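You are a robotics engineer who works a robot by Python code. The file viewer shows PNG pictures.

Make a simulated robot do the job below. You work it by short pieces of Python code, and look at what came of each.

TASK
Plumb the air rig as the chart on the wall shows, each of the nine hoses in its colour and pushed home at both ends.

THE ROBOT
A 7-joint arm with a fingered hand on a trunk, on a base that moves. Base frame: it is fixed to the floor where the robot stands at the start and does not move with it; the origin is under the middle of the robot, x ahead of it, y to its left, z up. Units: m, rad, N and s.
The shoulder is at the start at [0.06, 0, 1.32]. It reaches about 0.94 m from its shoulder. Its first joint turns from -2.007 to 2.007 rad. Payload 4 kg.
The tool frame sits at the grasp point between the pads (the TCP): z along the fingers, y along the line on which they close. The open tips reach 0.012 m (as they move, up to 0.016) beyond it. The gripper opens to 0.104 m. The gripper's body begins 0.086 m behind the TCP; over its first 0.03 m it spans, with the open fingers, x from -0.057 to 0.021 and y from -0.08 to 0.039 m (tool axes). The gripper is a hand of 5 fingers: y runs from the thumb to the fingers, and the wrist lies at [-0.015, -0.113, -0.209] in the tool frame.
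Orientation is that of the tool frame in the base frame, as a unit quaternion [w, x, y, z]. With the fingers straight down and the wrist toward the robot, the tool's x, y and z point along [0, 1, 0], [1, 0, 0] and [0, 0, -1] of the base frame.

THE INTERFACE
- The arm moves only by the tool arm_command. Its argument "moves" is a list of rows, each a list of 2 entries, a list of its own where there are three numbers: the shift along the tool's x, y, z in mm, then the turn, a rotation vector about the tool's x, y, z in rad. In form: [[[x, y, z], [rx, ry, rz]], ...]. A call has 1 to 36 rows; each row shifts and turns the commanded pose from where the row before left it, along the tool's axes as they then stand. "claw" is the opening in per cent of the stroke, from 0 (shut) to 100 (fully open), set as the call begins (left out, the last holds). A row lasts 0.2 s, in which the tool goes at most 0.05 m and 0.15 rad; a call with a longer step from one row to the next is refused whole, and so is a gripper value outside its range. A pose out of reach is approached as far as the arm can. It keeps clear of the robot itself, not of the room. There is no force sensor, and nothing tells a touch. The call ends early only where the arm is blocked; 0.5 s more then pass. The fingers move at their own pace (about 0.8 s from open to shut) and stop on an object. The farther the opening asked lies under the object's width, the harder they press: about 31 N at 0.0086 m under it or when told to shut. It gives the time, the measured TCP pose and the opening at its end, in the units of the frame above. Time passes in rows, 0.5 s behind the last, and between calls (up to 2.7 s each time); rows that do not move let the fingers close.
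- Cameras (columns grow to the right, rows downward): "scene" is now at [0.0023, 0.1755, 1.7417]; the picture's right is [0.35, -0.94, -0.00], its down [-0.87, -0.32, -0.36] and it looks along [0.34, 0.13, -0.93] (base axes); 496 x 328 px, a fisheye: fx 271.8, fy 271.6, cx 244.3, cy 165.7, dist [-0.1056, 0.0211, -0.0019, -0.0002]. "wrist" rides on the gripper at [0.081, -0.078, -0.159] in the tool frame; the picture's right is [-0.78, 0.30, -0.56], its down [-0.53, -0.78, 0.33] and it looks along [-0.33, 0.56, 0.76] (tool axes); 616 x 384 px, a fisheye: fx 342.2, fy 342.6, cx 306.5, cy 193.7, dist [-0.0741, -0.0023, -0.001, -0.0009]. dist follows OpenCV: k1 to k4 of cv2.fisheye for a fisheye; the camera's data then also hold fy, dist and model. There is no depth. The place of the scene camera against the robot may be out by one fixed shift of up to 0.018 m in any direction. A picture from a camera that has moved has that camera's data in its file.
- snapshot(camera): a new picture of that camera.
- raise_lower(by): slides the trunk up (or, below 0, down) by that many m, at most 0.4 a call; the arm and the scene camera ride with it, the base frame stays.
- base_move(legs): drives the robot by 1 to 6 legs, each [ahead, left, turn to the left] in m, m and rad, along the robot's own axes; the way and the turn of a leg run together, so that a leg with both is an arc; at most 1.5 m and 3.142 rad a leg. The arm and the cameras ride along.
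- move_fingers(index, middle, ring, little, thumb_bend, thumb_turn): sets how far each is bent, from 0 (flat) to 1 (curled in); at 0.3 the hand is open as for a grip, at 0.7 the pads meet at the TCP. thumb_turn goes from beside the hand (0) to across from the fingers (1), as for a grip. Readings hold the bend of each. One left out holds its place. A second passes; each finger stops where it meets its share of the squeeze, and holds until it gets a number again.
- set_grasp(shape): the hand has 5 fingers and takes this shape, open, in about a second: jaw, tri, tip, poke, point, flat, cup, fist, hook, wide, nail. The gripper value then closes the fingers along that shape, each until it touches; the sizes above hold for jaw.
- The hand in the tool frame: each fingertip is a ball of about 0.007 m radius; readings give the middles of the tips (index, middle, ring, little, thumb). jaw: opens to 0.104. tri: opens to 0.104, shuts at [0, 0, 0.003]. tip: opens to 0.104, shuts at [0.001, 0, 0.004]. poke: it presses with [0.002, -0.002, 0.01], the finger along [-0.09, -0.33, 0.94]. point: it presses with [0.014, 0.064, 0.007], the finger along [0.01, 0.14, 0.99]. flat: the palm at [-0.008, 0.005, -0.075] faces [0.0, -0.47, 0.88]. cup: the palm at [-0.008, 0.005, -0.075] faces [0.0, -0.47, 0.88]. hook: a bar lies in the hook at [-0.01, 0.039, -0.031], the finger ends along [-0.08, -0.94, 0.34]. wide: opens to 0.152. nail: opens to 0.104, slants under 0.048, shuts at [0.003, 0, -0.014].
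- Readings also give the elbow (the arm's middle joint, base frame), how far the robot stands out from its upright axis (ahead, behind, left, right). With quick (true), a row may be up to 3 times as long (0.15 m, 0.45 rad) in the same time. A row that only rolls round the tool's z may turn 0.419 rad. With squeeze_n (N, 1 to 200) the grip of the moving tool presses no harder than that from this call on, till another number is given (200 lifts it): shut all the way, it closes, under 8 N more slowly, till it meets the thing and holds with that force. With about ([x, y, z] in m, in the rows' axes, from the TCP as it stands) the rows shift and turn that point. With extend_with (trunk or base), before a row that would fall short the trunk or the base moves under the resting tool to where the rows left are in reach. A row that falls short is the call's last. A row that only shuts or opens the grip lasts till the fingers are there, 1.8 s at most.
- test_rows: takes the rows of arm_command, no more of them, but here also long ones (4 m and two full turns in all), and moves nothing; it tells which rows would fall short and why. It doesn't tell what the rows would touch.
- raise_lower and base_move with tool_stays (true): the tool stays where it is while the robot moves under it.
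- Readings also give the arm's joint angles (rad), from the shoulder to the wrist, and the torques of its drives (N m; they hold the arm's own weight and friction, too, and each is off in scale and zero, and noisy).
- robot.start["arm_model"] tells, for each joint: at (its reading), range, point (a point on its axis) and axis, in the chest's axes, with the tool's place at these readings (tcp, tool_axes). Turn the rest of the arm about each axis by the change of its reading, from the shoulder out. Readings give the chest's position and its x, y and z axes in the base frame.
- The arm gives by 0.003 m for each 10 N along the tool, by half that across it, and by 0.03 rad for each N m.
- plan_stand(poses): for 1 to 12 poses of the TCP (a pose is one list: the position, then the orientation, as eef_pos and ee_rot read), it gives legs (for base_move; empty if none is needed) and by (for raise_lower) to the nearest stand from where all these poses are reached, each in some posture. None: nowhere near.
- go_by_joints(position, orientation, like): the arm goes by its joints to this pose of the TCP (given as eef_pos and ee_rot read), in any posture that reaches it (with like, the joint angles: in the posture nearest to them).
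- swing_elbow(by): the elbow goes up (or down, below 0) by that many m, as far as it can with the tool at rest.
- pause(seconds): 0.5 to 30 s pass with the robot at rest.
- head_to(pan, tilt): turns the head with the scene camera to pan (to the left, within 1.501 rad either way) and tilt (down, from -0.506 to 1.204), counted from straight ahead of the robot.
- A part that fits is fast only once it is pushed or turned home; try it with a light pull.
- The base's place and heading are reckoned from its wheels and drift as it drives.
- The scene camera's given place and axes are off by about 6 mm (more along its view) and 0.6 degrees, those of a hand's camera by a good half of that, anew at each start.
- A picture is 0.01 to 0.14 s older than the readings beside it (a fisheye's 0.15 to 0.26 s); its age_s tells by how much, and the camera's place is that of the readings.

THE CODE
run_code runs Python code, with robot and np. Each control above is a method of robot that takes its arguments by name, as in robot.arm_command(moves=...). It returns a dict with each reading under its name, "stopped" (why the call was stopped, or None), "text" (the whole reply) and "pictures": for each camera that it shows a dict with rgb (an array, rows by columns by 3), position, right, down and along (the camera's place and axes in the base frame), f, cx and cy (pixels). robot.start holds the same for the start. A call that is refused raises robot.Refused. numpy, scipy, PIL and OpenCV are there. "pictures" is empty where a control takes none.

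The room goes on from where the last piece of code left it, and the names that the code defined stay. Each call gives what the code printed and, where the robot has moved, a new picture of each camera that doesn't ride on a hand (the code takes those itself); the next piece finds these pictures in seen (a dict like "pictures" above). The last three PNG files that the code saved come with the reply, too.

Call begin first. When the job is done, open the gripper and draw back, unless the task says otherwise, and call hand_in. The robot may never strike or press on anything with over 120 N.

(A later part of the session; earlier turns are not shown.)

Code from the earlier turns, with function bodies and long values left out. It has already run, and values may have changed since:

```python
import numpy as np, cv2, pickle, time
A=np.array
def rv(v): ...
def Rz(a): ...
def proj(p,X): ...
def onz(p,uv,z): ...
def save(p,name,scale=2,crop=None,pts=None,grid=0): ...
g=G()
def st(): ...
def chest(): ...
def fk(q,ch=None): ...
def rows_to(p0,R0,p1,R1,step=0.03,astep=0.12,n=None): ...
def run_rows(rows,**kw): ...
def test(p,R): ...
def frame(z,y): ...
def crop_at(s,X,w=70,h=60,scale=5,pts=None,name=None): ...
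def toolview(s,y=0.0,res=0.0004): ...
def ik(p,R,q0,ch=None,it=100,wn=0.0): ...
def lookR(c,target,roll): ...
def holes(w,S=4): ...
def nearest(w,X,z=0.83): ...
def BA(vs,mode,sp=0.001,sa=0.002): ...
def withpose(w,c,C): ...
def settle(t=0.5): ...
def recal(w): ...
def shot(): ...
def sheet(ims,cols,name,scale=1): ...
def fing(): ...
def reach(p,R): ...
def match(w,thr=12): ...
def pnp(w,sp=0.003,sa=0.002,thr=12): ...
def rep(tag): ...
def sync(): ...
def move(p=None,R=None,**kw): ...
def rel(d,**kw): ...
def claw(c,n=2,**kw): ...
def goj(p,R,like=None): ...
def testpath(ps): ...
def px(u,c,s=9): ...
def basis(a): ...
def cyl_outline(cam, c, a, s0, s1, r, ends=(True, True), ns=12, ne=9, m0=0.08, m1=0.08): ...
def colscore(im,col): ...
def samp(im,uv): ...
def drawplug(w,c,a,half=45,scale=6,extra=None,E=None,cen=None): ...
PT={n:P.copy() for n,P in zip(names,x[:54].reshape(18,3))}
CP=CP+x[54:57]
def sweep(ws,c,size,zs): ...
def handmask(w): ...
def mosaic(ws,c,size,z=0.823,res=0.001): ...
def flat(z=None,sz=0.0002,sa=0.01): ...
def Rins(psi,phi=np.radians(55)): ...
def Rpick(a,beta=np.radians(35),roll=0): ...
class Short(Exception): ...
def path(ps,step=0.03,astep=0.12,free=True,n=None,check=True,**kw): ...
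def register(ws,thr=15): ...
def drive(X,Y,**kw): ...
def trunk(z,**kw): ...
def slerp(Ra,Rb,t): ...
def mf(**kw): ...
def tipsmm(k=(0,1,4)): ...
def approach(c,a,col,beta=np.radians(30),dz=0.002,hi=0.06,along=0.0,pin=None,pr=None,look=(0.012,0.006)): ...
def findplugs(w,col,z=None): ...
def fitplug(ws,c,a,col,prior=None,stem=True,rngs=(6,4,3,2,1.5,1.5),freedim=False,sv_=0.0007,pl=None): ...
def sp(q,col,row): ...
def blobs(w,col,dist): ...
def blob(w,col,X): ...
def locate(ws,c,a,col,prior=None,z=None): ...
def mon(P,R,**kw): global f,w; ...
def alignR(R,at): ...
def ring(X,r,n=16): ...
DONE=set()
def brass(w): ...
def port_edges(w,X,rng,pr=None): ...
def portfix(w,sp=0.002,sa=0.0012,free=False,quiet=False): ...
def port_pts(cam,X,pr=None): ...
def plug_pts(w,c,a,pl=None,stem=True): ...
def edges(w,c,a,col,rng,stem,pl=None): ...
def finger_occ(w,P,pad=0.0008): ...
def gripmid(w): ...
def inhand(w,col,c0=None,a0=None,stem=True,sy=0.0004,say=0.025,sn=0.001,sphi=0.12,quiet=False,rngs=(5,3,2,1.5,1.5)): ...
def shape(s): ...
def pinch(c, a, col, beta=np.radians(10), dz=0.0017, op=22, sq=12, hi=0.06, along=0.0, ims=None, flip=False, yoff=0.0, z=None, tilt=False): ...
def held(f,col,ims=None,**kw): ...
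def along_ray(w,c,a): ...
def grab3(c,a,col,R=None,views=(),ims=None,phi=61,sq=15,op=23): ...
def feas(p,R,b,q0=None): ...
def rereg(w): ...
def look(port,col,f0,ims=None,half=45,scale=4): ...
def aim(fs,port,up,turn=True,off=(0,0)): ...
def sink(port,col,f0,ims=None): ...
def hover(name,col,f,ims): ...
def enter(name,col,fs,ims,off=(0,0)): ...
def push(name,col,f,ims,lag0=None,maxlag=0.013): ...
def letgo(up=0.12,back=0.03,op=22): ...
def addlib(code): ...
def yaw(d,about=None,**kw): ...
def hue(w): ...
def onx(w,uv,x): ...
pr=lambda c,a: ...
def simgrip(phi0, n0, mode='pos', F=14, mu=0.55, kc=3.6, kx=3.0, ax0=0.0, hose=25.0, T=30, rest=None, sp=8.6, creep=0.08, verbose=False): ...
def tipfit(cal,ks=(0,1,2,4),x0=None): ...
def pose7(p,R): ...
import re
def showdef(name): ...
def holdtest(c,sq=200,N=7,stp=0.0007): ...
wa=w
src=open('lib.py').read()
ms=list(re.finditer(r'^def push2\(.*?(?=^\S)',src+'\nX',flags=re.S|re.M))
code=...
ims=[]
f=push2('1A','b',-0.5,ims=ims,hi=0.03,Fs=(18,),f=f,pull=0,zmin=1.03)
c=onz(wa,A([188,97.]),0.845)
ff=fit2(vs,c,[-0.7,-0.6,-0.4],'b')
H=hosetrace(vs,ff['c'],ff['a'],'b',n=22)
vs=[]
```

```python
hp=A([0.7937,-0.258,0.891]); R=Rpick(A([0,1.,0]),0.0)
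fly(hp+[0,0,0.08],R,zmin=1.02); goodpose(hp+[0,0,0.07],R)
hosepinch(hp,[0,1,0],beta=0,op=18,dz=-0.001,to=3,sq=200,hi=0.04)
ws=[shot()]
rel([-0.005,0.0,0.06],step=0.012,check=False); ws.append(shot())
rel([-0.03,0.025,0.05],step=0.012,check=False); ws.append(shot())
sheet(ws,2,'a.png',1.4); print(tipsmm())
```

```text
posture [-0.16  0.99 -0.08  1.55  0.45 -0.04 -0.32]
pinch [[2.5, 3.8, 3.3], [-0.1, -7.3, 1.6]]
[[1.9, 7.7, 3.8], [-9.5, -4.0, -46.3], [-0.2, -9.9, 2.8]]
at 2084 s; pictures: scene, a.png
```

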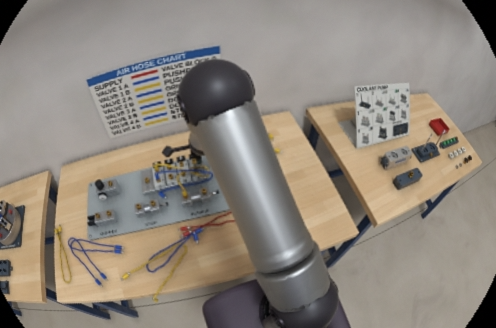

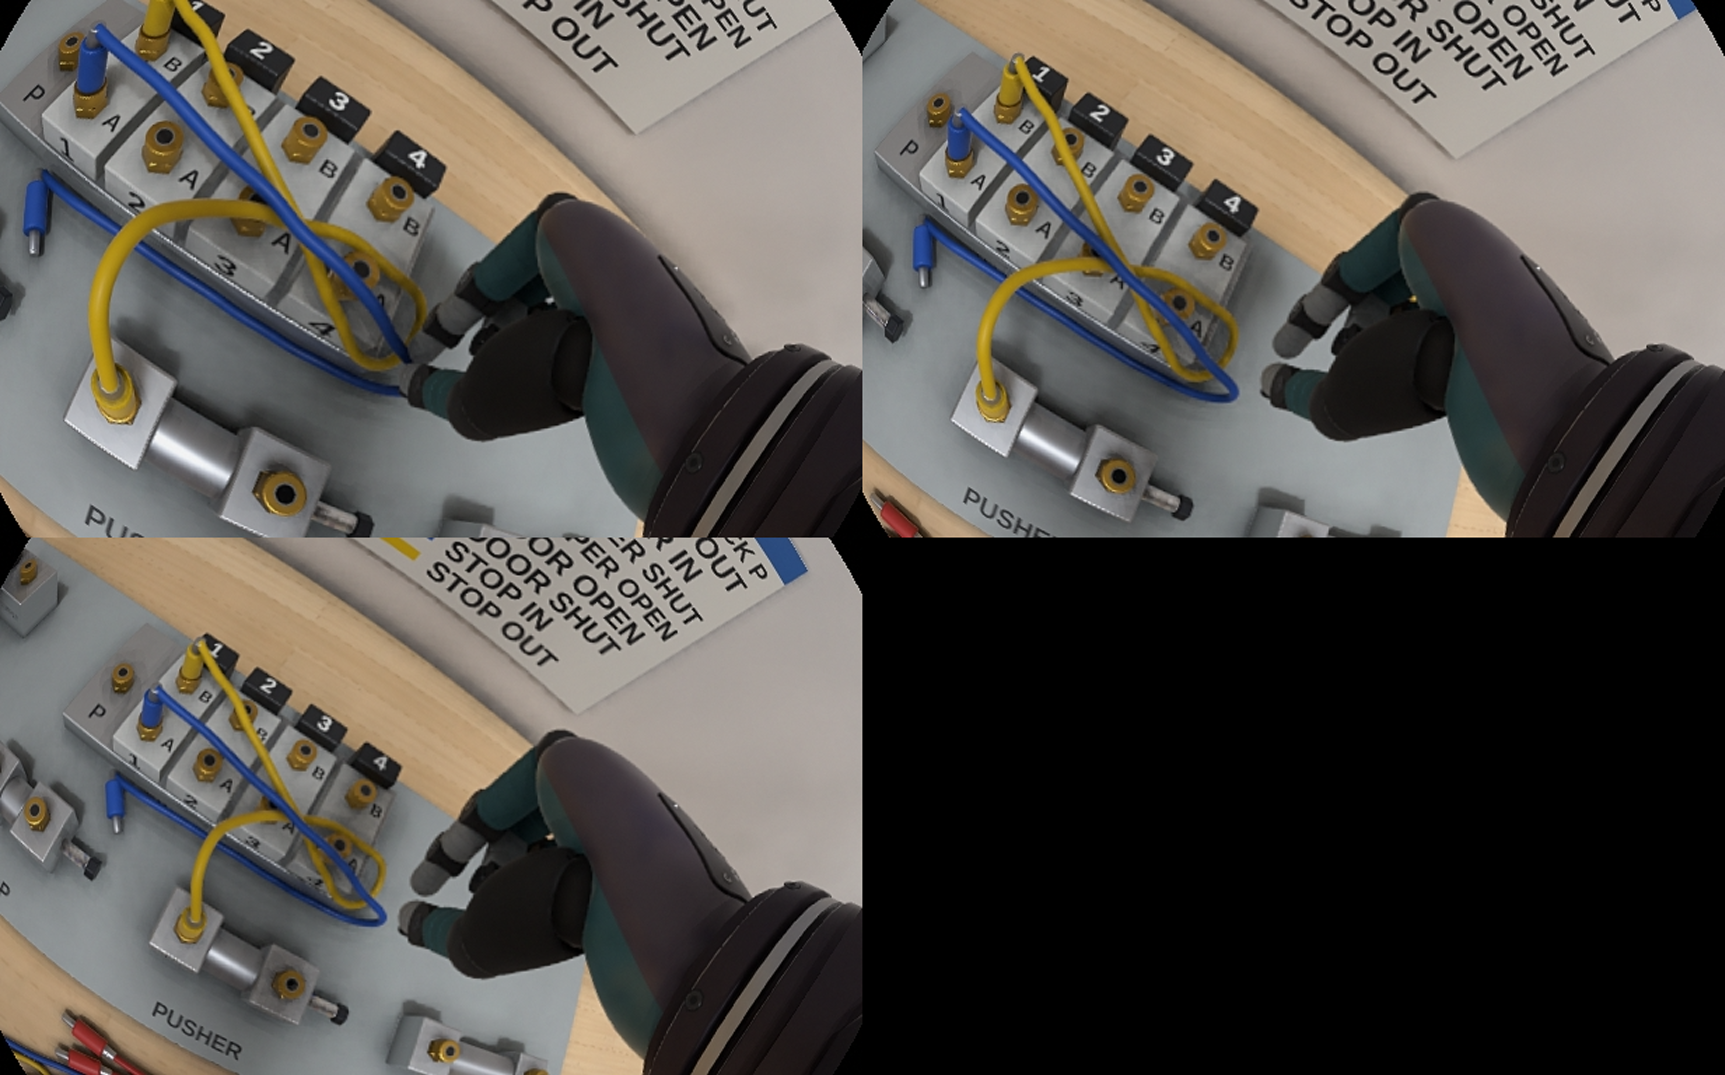

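```python
addlib('''
def hosering(hp,d,beta=0,op=24,under=0.011,hi=0.05,to=1.6,zmin=None,R=None):
    R=Rpick(unit(A(d,float)*[1,1,0]),np.radians(beta)) if R is None else R
    p=A(hp)+R[:,2]*under-R@PNAIL; fly(p-R[:,2]*hi,R,zmin); shape('nail'); claw(op,3); mf(middle=1,ring=1,little=1); move(p,R,step=0.012); claw(to,3,squeeze_n=200); print('ring',tipsmm((0,4))); return R
def ringto(ps,R=None,**kw):
    out=[]
    for p in ps:
        if isinstance(p,tuple): p,R=p
        Rr=g.cR if R is None else R; out.append((A(p,float)-Rr@PNAIL,Rr))
    return path(out,**dict(dict(step=0.015,check=False),**kw))
''')
R=hosering([0.7937,-0.258,0.892],[0,1,0],beta=20,under=0.012)
ws=[shot()]
ringto([[0.785,-0.275,0.94]]); ws.append(shot())
ringto([[0.78,-0.30,1.01]]); ws.append(shot())
sheet(ws,2,'a.png',1.4); print(tipsmm())
```

```text
ring [[4.4, 5.0, -14.1], [4.0, -9.7, -16.4]]
move err [-1.1524  6.8456 -2.403 ] [ 0.0029 -0.0017 -0.0015]
Traceback (most recent call last):
  File "code216", line 15, in <module>
    ringto([[0.78,-0.30,1.01]]); ws.append(shot())
    ~~~~~~^^^^^^^^^^^^^^^^^^^^^
Short: stopped or off: None [-0.0036  0.0217 -0.0064] t: 2098.1
eef_pos: [0.8073, 0.1814, 0.9902]
ee_rot: [-0.156, 0.465, 0.868, 0.077]
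opening: 0.0
shape
at 2098 s; pictures: scene
```

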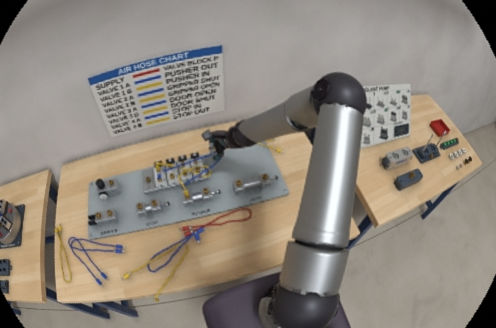

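```python
print(g.last['joint torques'],g.p,g.cp,tipsmm()); w0=shot()
ringto([[0.785,-0.235,0.99]],free=False); print(g.last['joint torques'],g.p-g.cp); ws.append(w0); ws.append(shot())
sheet(ws,2,'a.png',1.4); print(tipsmm())
```

```text
[25.45, -31.12, -13.72, -15.69, -0.95, -5.13, -0.94] [ 0.7769 -0.276   0.989 ] [ 0.7769 -0.276   0.989 ] [[3.7, 6.5, -10.0], [-7.7, -1.9, -58.9], [1.8, -7.4, -12.8]]
[3.06, -20.94, 2.19, -6.3, -0.05, -1.09, -0.08] [ 0.0043 -0.0262  0.0054]
[[3.4, 3.8, -12.3], [-7.7, -1.9, -58.9], [3.7, -6.9, -14.1]]
at 2101 s; pictures: scene, a.png
```

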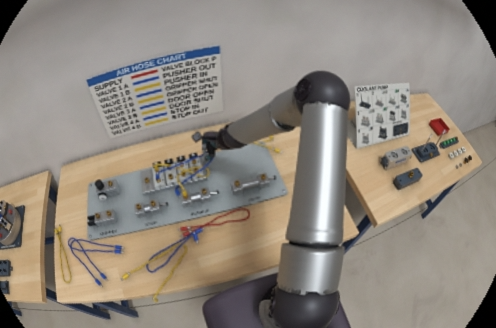

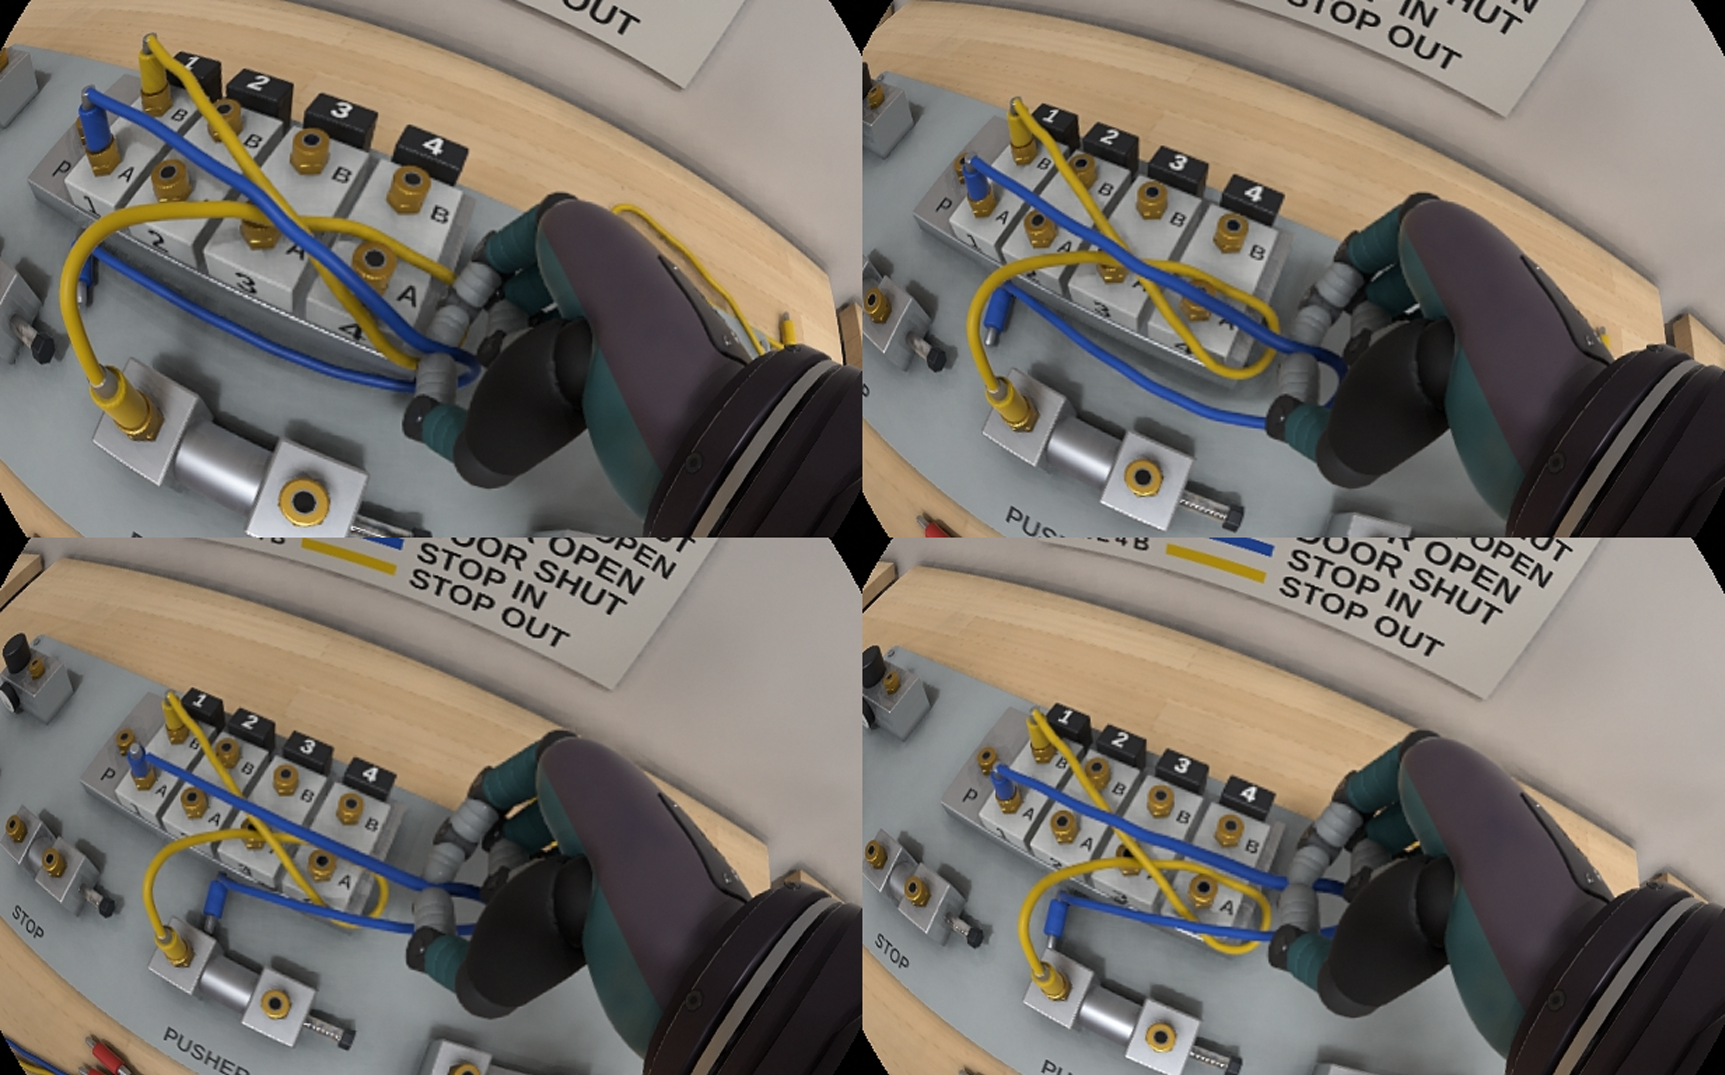

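```python
sync(); A1=PT['1A']+[0,0,0.035]
def ringnow(): return g.p+g.R@PNAIL
print(ringnow(),np.linalg.norm(ringnow()-A1))
R0h=g.cR.copy(); ws=[]
for p,yw in (([0.78,-0.22,1.03],0.0),([0.775,-0.20,1.06],0.4),([0.76,-0.19,1.06],0.9)):
    print(np.linalg.norm(A(p)-A1)); ringto([(p,Rz(yw)@R0h)],astep=0.1); ws.append(shot()); print(g.last['joint torques'],tipsmm((0,4)))
sheet(ws,2,'a.png',1.4)
```

```text
[ 0.7881 -0.2598  0.9962] 0.2122275316545113
0.193148914227646
[0.11, -19.19, 3.56, -5.34, -0.01, -0.54, 0.0] [[3.7, 4.3, -13.7], [3.7, -6.9, -14.1]]
0.1973008091240588
[0.37, -19.99, 4.74, -5.45, 0.25, -0.39, 0.01] [[4.0, 4.8, -12.0], [3.7, -6.9, -14.1]]
0.19414966112416002
[0.54, -21.01, 5.51, -5.04, 0.61, 0.08, 0.02] [[4.0, 4.8, -12.0], [3.7, -6.9, -14.1]]
at 2107 s; pictures: scene, a.png
```

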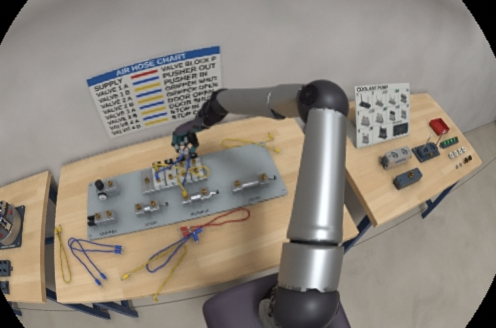

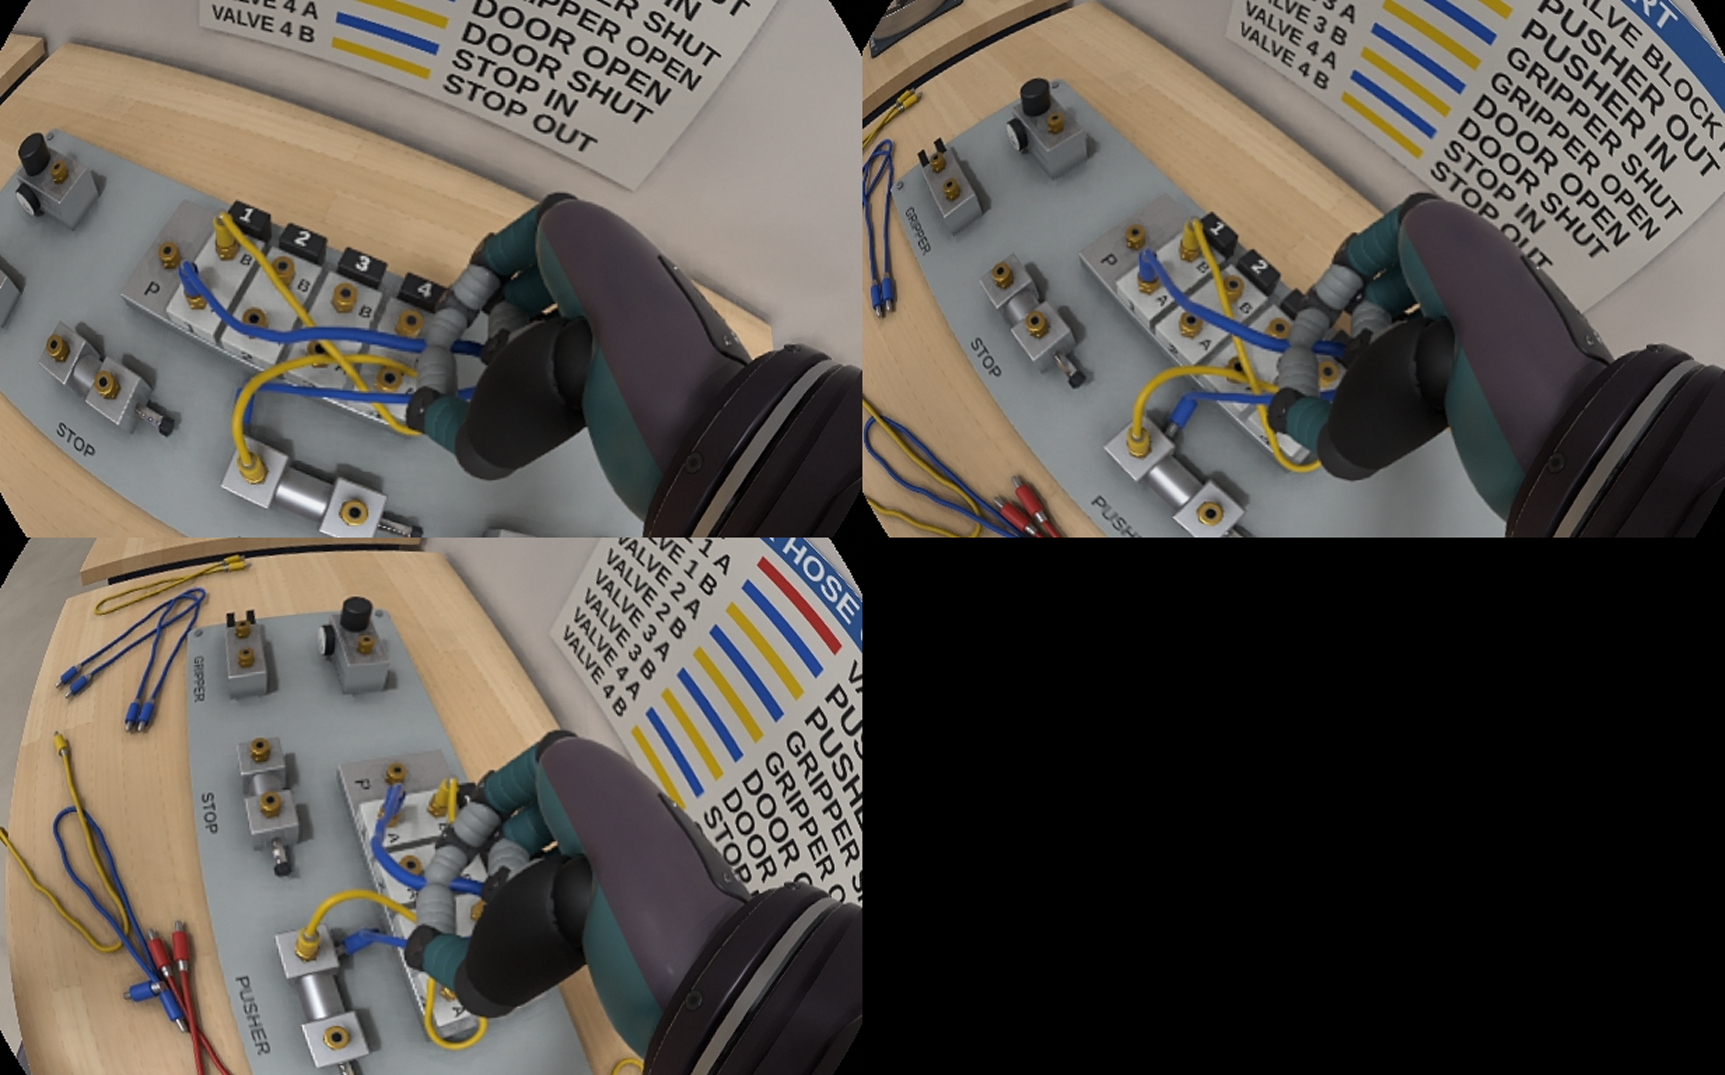

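```python
ws=[]
for p,yw in (([0.765,-0.195,1.065],1.65),([0.765,-0.17,1.10],1.75)):
    print(np.linalg.norm(A(p)-A1),testpath([(A(p)-Rz(yw)@R0h@PNAIL,Rz(yw)@R0h)])); ringto([(p,Rz(yw)@R0h)],astep=0.1); ws.append(shot()); print(g.last['joint torques'],tipsmm((0,4)))
sheet(ws,2,'a.png',1.4)
```

```text
0.19961648549480945 (True, 'every row is in reach')
[1.9, -25.8, 3.52, -5.93, 0.61, 1.36, 0.09] [[4.0, 4.8, -12.0], [3.7, -6.9, -14.1]]
0.21166430482574425 (True, 'every row is in reach')
move err [-1.142   3.2071 -4.704 ] [ 0.0061  0.0009 -0.0015]
[3.6, -30.53, 4.01, -7.18, 1.02, 3.08, 0.34] [[4.1, 5.0, -12.3], [2.7, -7.4, -12.2]]
at 2112 s; pictures: scene, a.png
```

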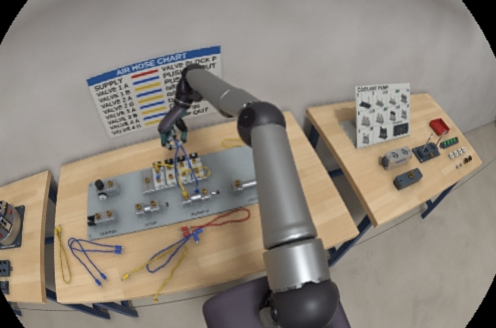

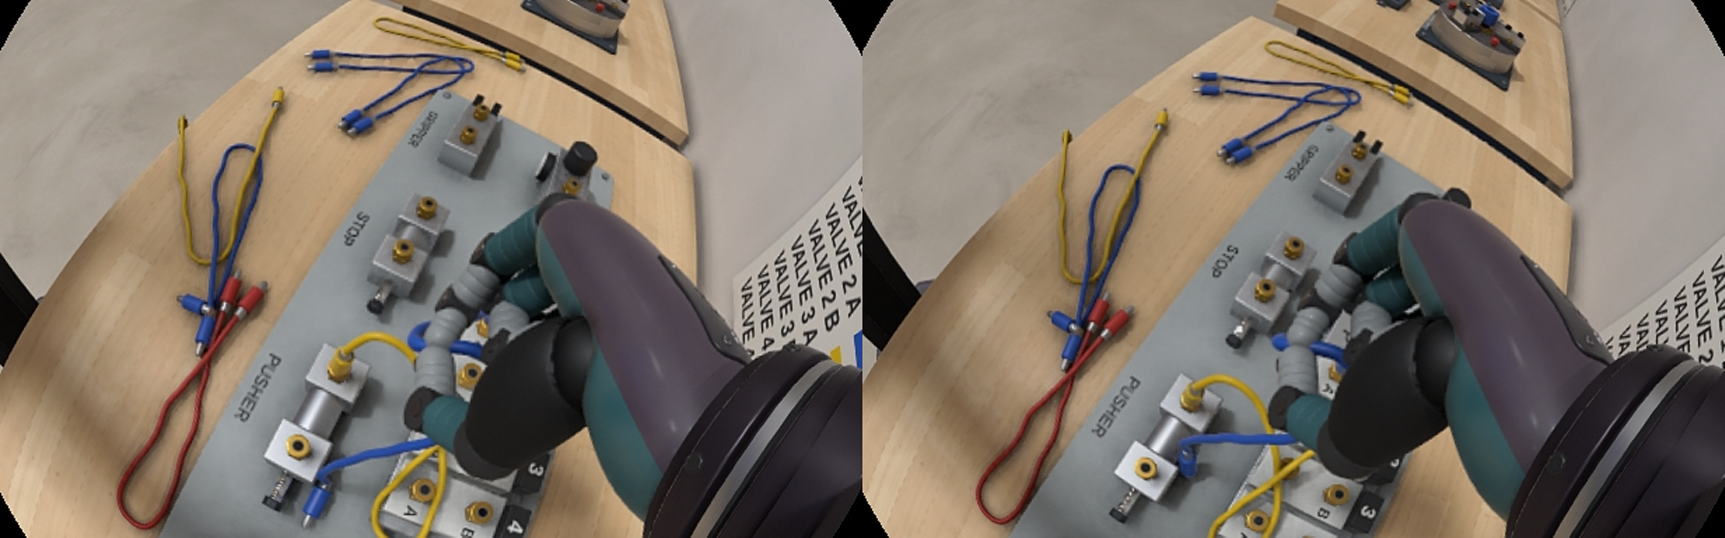

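```python
ws=[]
def Rh(yw,pt): return Rz(yw)@Rpick(A([0,1.,0]),np.radians(20-pt))
for p,yw,pt in (([0.77,-0.175,1.075],1.0,25),([0.765,-0.16,1.095],0.1,50),([0.745,-0.155,1.09],-0.5,65)):
    R=Rh(yw,pt); print(np.linalg.norm(A(p)-A1),testpath([(A(p)-R@PNAIL,R)])); ringto([(p,R)],astep=0.1); ws.append(shot()); print(g.last['joint torques'],(g.p-g.cp)*1000,tipsmm((0,4)))
sheet(ws,2,'a.png',1.4)
```

```text
0.19319493461542958 (True, 'every row is in reach')
move err [-0.5841 -3.6321  4.5173] [-0.002  -0.0008  0.0019]
[0.25, -19.46, 4.67, -6.2, 0.27, -0.54, 0.03] [-0.0584 -0.3632  0.7517] [[3.4, 4.1, -12.4], [3.3, -6.6, -13.7]]
0.20251263439410086 (True, 'every row is in reach')
[0.61, -19.18, -5.87, -5.5, -0.31, -0.61, -0.01] [ 1.1785 -0.2188  0.7843] [[3.4, 4.1, -12.4], [3.3, -6.6, -13.7]]
0.20197504370708858 (True, 'every row is in reach')
[0.24, -22.34, -6.69, -3.34, -0.95, 0.11, 0.04] [ 0.8021  0.7177 -0.3062] [[3.4, 4.1, -12.4], [3.3, -6.6, -13.7]]
at 2127 s; pictures: scene, a.png
```

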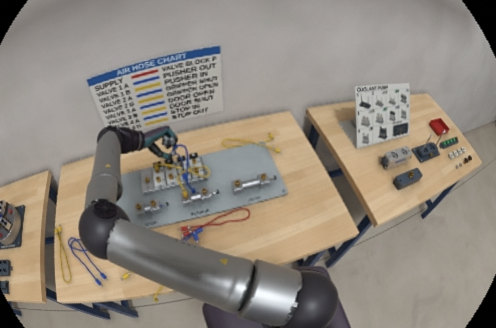

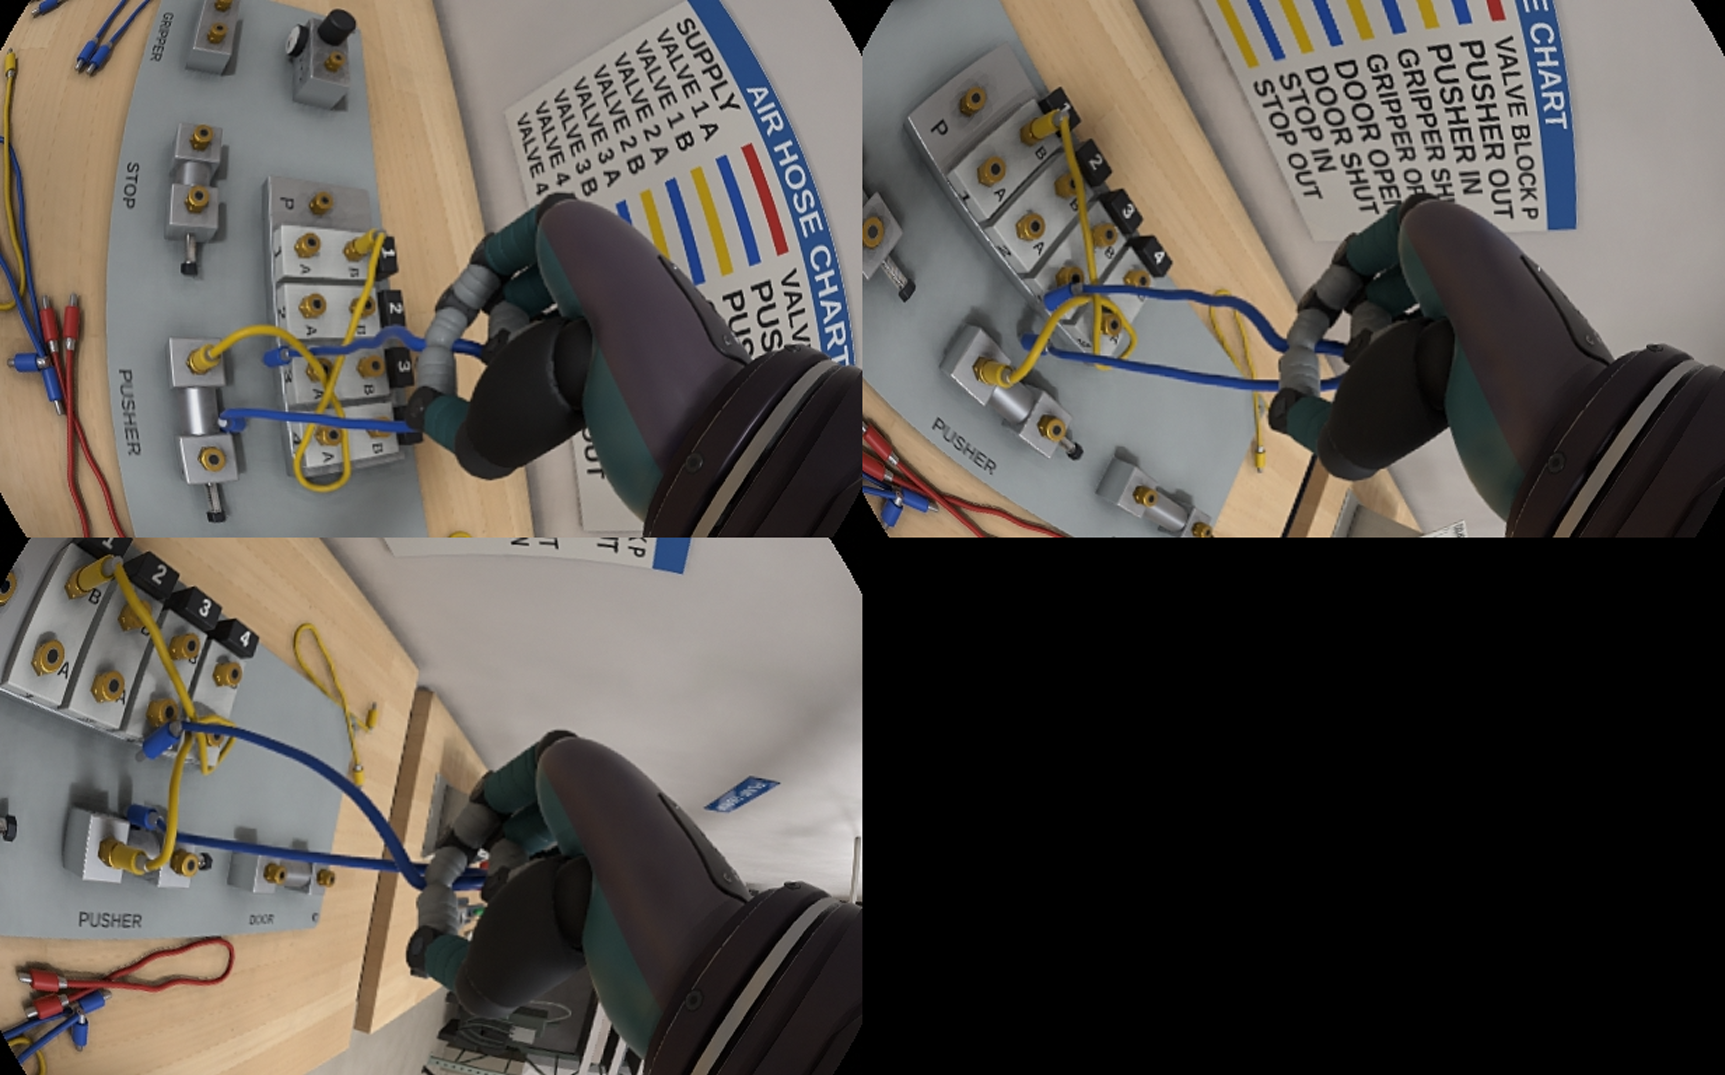

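```python
DONE.discard('1A'); ws=[]
ps=[([0.745,-0.17,1.19],Rh(-0.3,60)),([0.63,-0.22,1.19],Rh(0.6,55)),([0.52,-0.22,1.15],Rh(1.57,60))]
print(testpath([(A(p)-R@PNAIL,R) for p,R in ps])); ringto(ps,step=0.025,astep=0.12); settle(1.5); ws.append(shot())
Rl=lambda r:rv(A([1.,0,0])*r)@Rh(1.57,60)
ps=[([0.52,-0.25,1.085],Rl(0.05)),([0.52,-0.33,1.04],Rl(0.25)),([0.52,-0.42,0.98],Rl(0.5)),([0.515,-0.49,0.92],Rl(0.65))]
print(testpath([(A(p)-R@PNAIL,R) for p,R in ps]),[(A(p)-R@PNAIL+R@CP).round(2) for p,R in ps])
ringto(ps,step=0.015); ws.append(shot())
sheet(ws,2,'a.png',1.4); st()
```

```text
(True, 'every row is in reach')
(True, 'every row is in reach') [array([ 0.36, -0.33,  1.14]), array([ 0.36, -0.42,  1.08]), array([ 0.36, -0.52,  1.  ]), array([ 0.36, -0.59,  0.92])]
t 2146.0 p [ 0.5277 -0.4835  0.913 ] x [-0.766  0.387 -0.514] y [-0.001  0.798  0.603] z [ 0.643  0.462 -0.611] open 0.0 
 q [ 0.803  1.442 -0.265  1.529 -1.843 -1.745 -0.45 ] tq [0.27, -19.27, -0.88, -1.13, 0.12, -1.31, 0.03] elbow [ 0.431  -0.5724  1.3111]
at 2146 s; pictures: scene, a.png
```

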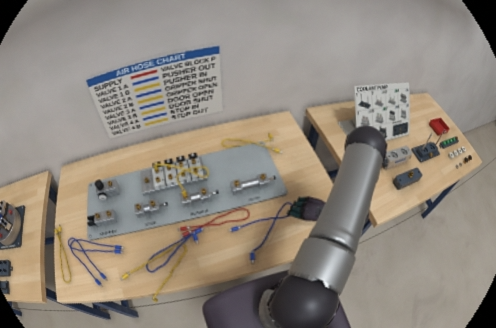

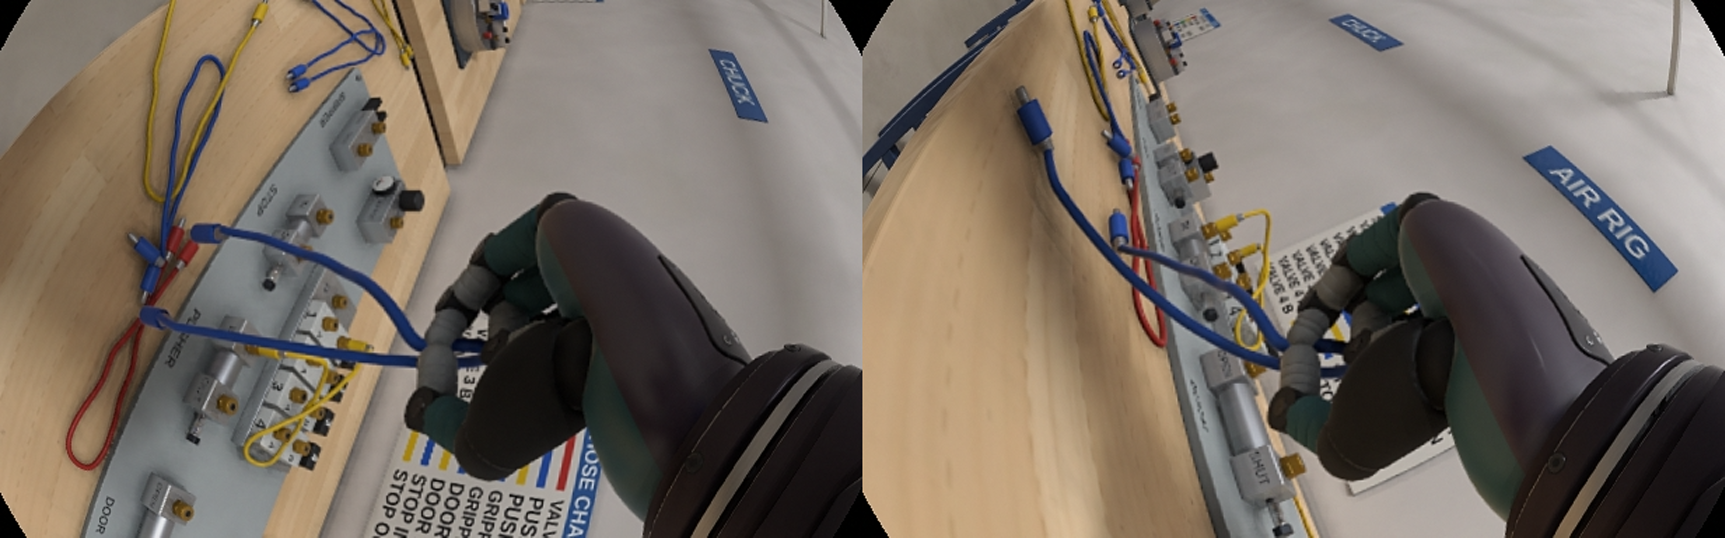

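```python
claw(40,3); move(g.cp-g.cR[:,2]*0.05+[0,0,0.01],None,step=0.015); rel([0,0,0.08]); claw(22,2)
R=Rins(-1.0,0.0); goodpose(A([0.52,-0.42,1.03]),R)
w=spy([0.52,-0.33,0.83],psi=-1.0,h=0.25); wa=w; save(w,'a.png',1.5); topview(w,[0.52,-0.38],(0.44,0.32),0.0005,name='b.png')
```

```text
posture [-0.06  0.7  -0.76  2.26 -1.48 -1.01  0.59]
at 2156 s; pictures: scene, a.png, b.png
```

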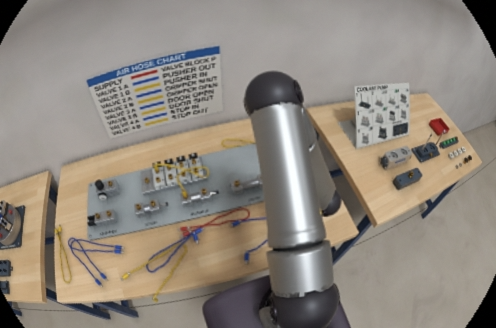

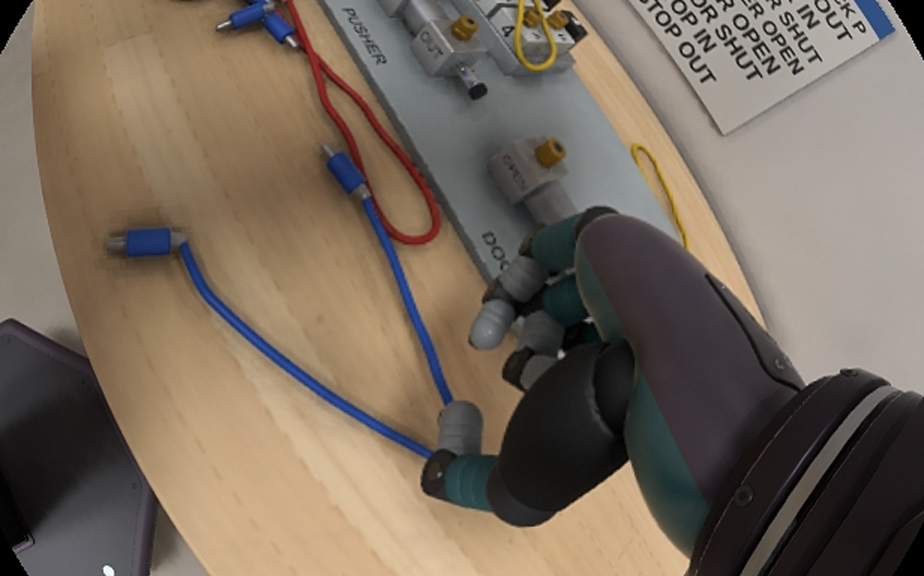

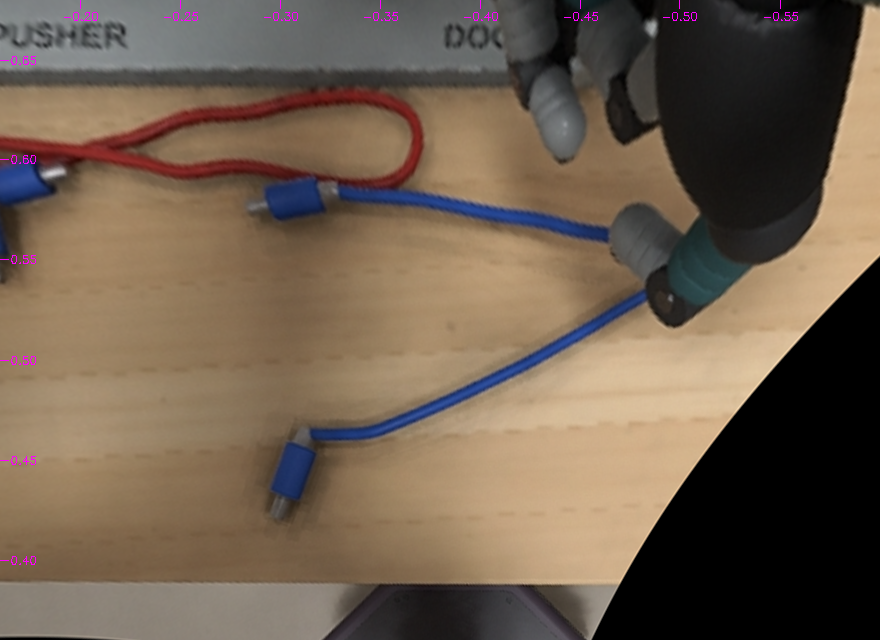

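```python
src=open('lib.py').read(); ms=list(re.finditer(r'^def pinch0\(.*?(?=^\S)',src+'\nX',flags=re.S|re.M)); code=ms[-1].group(0)
code=code.replace("    R=Rpick(sg*a,beta); p=c+a*along-R@PINT\n    fly","    PINT=dict(tip=globals()['PINT'],nail=PNAIL,tri=PTRI)[shp]; R=Rpick(sg*a,beta,roll); p=c+a*along-R@PINT\n    fly").replace("shp='tip')","shp='tip',roll=0.0)").replace("R=Rpick(sg*a,beta); p","R=Rpick(sg*a,beta,roll); p")
code=code.replace("claw(op,3); move(p+[0,0,0.016]","claw(op,3)\n    if shp=='nail': mf(middle=1,ring=1,little=1)\n    move(p+[0,0,0.016]")
addlib(code)
ims=[]
f=findplug(wa,[0.444,-0.306],[-0.92,0.4],'b')
R=Rpick(f['a'],np.radians(26)); goodpose(f['c']+[0,0,0.1],R)
f0=pinch0(f['c'],f['a'],'b',beta=26,shp='nail',ims=ims,op=22)
claw(6,4,squeeze_n=200); f=held(f0,'b',ims)
rel([0,0,0.012],step=0.006,check=False); f=held(f,'b',ims)
rel([0.01,0,0.06],step=0.015,check=False); f=held(f,'b',ims)
sheet(ims,4,'a.png'); save(f['w'],'b.png',1.5)
```

```text
found [ 0.444  -0.3075  0.8273] [-0.94  0.35 -0.  ] 54 0.11
posture [ 1.05  1.23  0.72  2.02 -0.22  0.61 -1.4 ]
touch after 6 mm, F -2.6, z 0.8130
off y -0.5 ax 1.2 dz -0.1 42
2172 c [  4.3  -1.  -15.5] ay 0.023 phi 68.7 n -0.7 tip [27.8 -0.4 -6.3] d [11.7 34.6 12. ] fit 33 33 0.15 [[5.5, 10.6, -12.9], [-8.2, -2.9, -57.4], [3.0, -13.0, -16.5]]
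2173 c [  4.1  -0.6 -14.8] ay 0.036 phi 67.7 n -0.2 tip [27.5  0.3 -5.2] d [12.1 36.6 12.3] fit 39 39 0.15 [[3.3, 11.4, -13.6], [-8.9, -2.2, -59.7], [3.0, -13.0, -16.5]]
2175 c [  4.1  -0.7 -14.8] ay 0.038 phi 68.8 n -0.1 tip [27.6  0.3 -5.6] d [12.2 37.2 12.3] fit 44 44 0.13 [[3.3, 11.4, -13.6], [-8.9, -2.2, -59.7], [3.0, -13.0, -16.5]]
at 2175 s; pictures: scene, a.png, b.png
```

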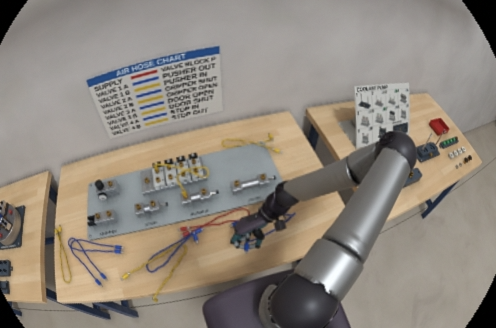

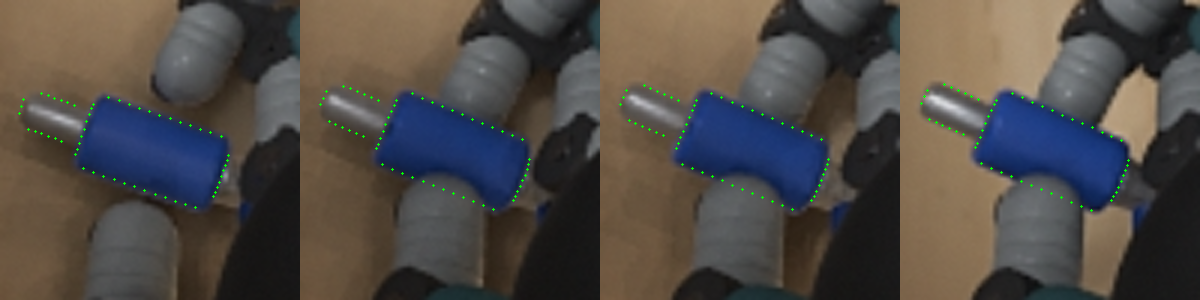

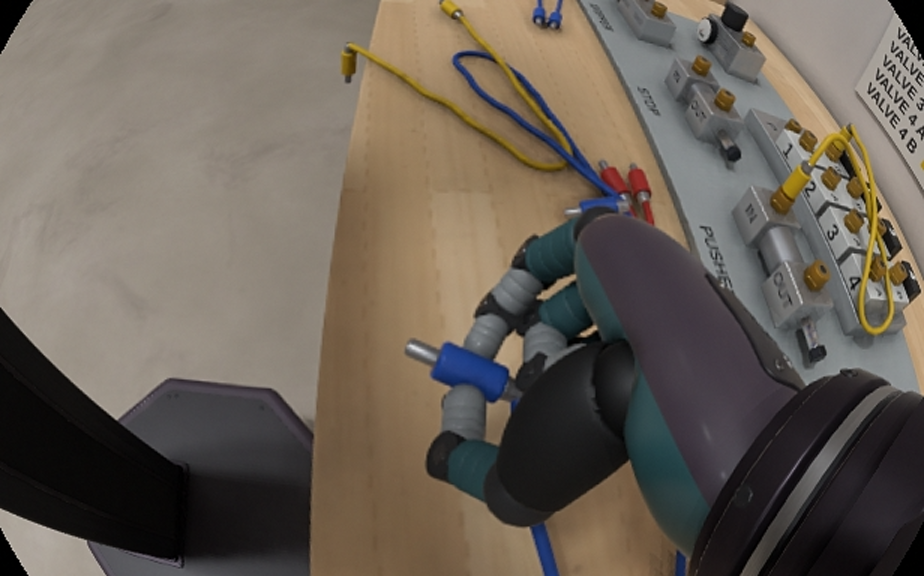

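```python
ims=[]
p1,R1=inspose('PO',f,-0.4,0.05)
ps=swingpath(f,R1,PT['PO']+[0,0,0.055],n=4,lead=1.0,ztop=0.955)
print(testpath(ps)); print([ (p+R@CP).round(3) for p,R in ps])
path(ps,step=0.03,astep=0.14,check=False); f=held(f,'b',ims,sphi=0.3,rngs=(8,5,3,2,1.5))
rel([0,0,-0.018],step=0.01,check=False)
f=enter3('PO','b',f,ims)
sheet(ims,5,'a.png'); save(f['w'],'b.png',1.5); print(tipsmm())
```

```text
(True, 'every row is in reach')
[array([ 0.424, -0.337,  1.109]), array([ 0.438, -0.295,  1.067]), array([ 0.472, -0.261,  1.007]), array([ 0.532, -0.237,  0.92 ])]
move err [ 0.6866  2.165  -4.9875] [-0.0013  0.0041 -0.001 ]
2179 c [  3.4  -1.4 -14.1] ay 0.067 phi 64.2 n -0.3 tip [26.1  0.3 -3.1] d [12.5 33.8 12.3] fit 41 46 0.34 [[4.1, 11.2, -12.9], [-8.0, -2.2, -57.1], [1.0, -13.9, -15.4]]
2180 d -1.0 l -0.5 up 7.8 tz 31.1 | tilt -2 -1 | n 0.0 phi 70 fit 38 36 | lag [ 0.7  0.9 -0.1] -18.44
2181 d -1.3 l -0.1 up 4.7 tz 28.1 | tilt -4 -1 | n -0.4 phi 71 fit 39 46 | lag [ 0.7  0.9 -1.4] -18.18
2183 d 4.4 l 1.7 up 4.0 tz 27.1 | tilt 4 -1 | n -0.3 phi 64 fit 40 39 | lag [-0.1 -0.8 -1.6] -18.22
2184 d -3.2 l -0.8 up 3.8 tz 27.1 | tilt -5 -1 | n -0.1 phi 72 fit 40 34 | lag [-0.5  0.  -2.1] -18.81
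2185 d 0.9 l -0.3 up 4.3 tz 28.6 | tilt 0 0 | n -0.3 phi 72 fit 41 46 | lag [-1.4  0.5 -2.8] -18.39
2187 d 1.8 l 0.5 up -1.1 tz 20.5 | tilt 6 0 | n 0.6 phi 67 fit 40 36 | lag [-0.8  0.5 -3.5] -15.02
   up -1.1 slip -2.7 F [-1.6 -0.1 -6.1]
2187 d 1.5 l 0.7 up -1.1 tz 20.0 | tilt 4 -1 | n 0.1 phi 68 fit 35 36 | lag [-3.3 -0.4 -5.5] -13.22
   up -1.1 slip -3.2 F [-2.2  0.  -9.1]
miss; touch says b 5.8, off [-21.   -0.3  -2.4]
2189 d 0.7 l 1.2 up 7.6 tz 30.6 | tilt 7 3 | n -1.2 phi 68 fit 37 41 | lag [ 0.2  0.7 -3.8] -18.36
2190 d -0.5 l 0.1 up 2.8 tz 24.3 | tilt 3 -0 | n -1.0 phi 65 fit 38 32 | lag [ 0.3  0.3 -2.9] -18.41
2192 d -2.0 l 0.1 up 2.9 tz 24.4 | tilt 0 0 | n -0.8 phi 68 fit 44 33 | lag [-0.7  0.2 -2.1] -18.3
2194 d -3.5 l 0.7 up -1.2 tz 19.7 | tilt -5 -0 | n -0.7 phi 72 fit 39 33 | lag [-2.1 -0.4 -4.7] -16.65
   up -1.3 slip -0.5 F [-0.6 -0.3 -3.1]
2196 c [  0.7  -0.6 -15.4] ay -0.019 phi 74.7 n -0.5 tip [25.1 -1.1 -8.7] d [11.8 39.1 12.3] fit 31 43 0.42 [[2.5, 11.1, -13.2], [-8.2, -2.5, -58.3], [1.5, -12.9, -15.8]]
2196 d -5.7 l 0.6 up -1.5 tz 18.3 | tilt -9 -3 | n -0.5 phi 75 fit 31 36 | lag [-2.3 -0.6 -5.8] -13.89
   up -1.6 slip -1.4 F [-2.1 -0.7 -7.9]
miss; touch says b -12.5, off [-32.1  -1.1   0. ]
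2197 d -7.8 l 1.3 up 5.8 tz 27.2 | tilt -7 0 | n -2.2 phi 74 fit 37 40 | lag [ 0.2 -0.4 -3.9] -18.42
2198 c [  2.9  -1.9 -16.6] ay 0.072 phi 72.2 n -2.1 tip [26.9 -0.1 -8.9] d [12.4 35.4 12.3] fit 33 39 0.32 [[3.9, 10.3, -13.3], [-8.1, -1.8, -57.3], [3.1, -14.1, -15.2]]
2198 d 3.4 l 0.4 up 4.8 tz 28.1 | tilt 2 1 | n -2.1 phi 72 fit 33 50 | lag [-0.6 -0.7 -5.2] -18.37
2200 d 3.2 l 0.2 up 2.3 tz 25.3 | tilt 4 1 | n -1.9 phi 71 fit 35 40 | lag [-0.8 -0.8 -3.6] -18.44
2201 c [  2.9  -1.9 -16.7] ay 0.065 phi 72.7 n -2.2 tip [27.  -0.3 -9.2] d [12.4 35.5 12.3] fit 32 39 0.36 [[3.9, 10.3, -13.3], [-8.1, -1.8, -57.3], [3.1, -14.1, -15.2]]
2201 d 0.9 l -0.0 up 3.2 tz 26.5 | tilt 2 0 | n -2.2 phi 73 fit 32 46 | lag [-0.8 -0.8 -3.5] -18.95
2202 d 2.0 l 0.1 up -3.9 tz 18.7 | tilt 1 0 | n -2.1 phi 73 fit 33 32 | lag [-1.2 -0.9 -3.3] -17.11
   up -3.9 slip -0.7 F [-0.2 -0.1 -2.4]
2204 d 3.1 l 0.1 up -4.3 tz 17.6 | tilt 5 -2 | n -2.0 phi 69 fit 29 40 | lag [-1.5 -1.5 -4.7] -16.07
   up -4.4 slip -1.2 F [-0.9 -0.8 -4.3]
2205 d 0.2 l -0.2 up -6.6 tz 15.9 | tilt 4 -2 | n -1.9 phi 69 fit 33 41 | lag [-0.3 -1.2 -5.5] -15.0
   up -6.7 slip -0.7 F [-2.7 -1.4 -4.8]
IN PO b -2.0
[[3.9, 10.7, -12.9], [-8.8, -2.2, -59.4], [2.1, -13.0, -14.2]]
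at 2205 s; pictures: scene, a.png, b.png
```

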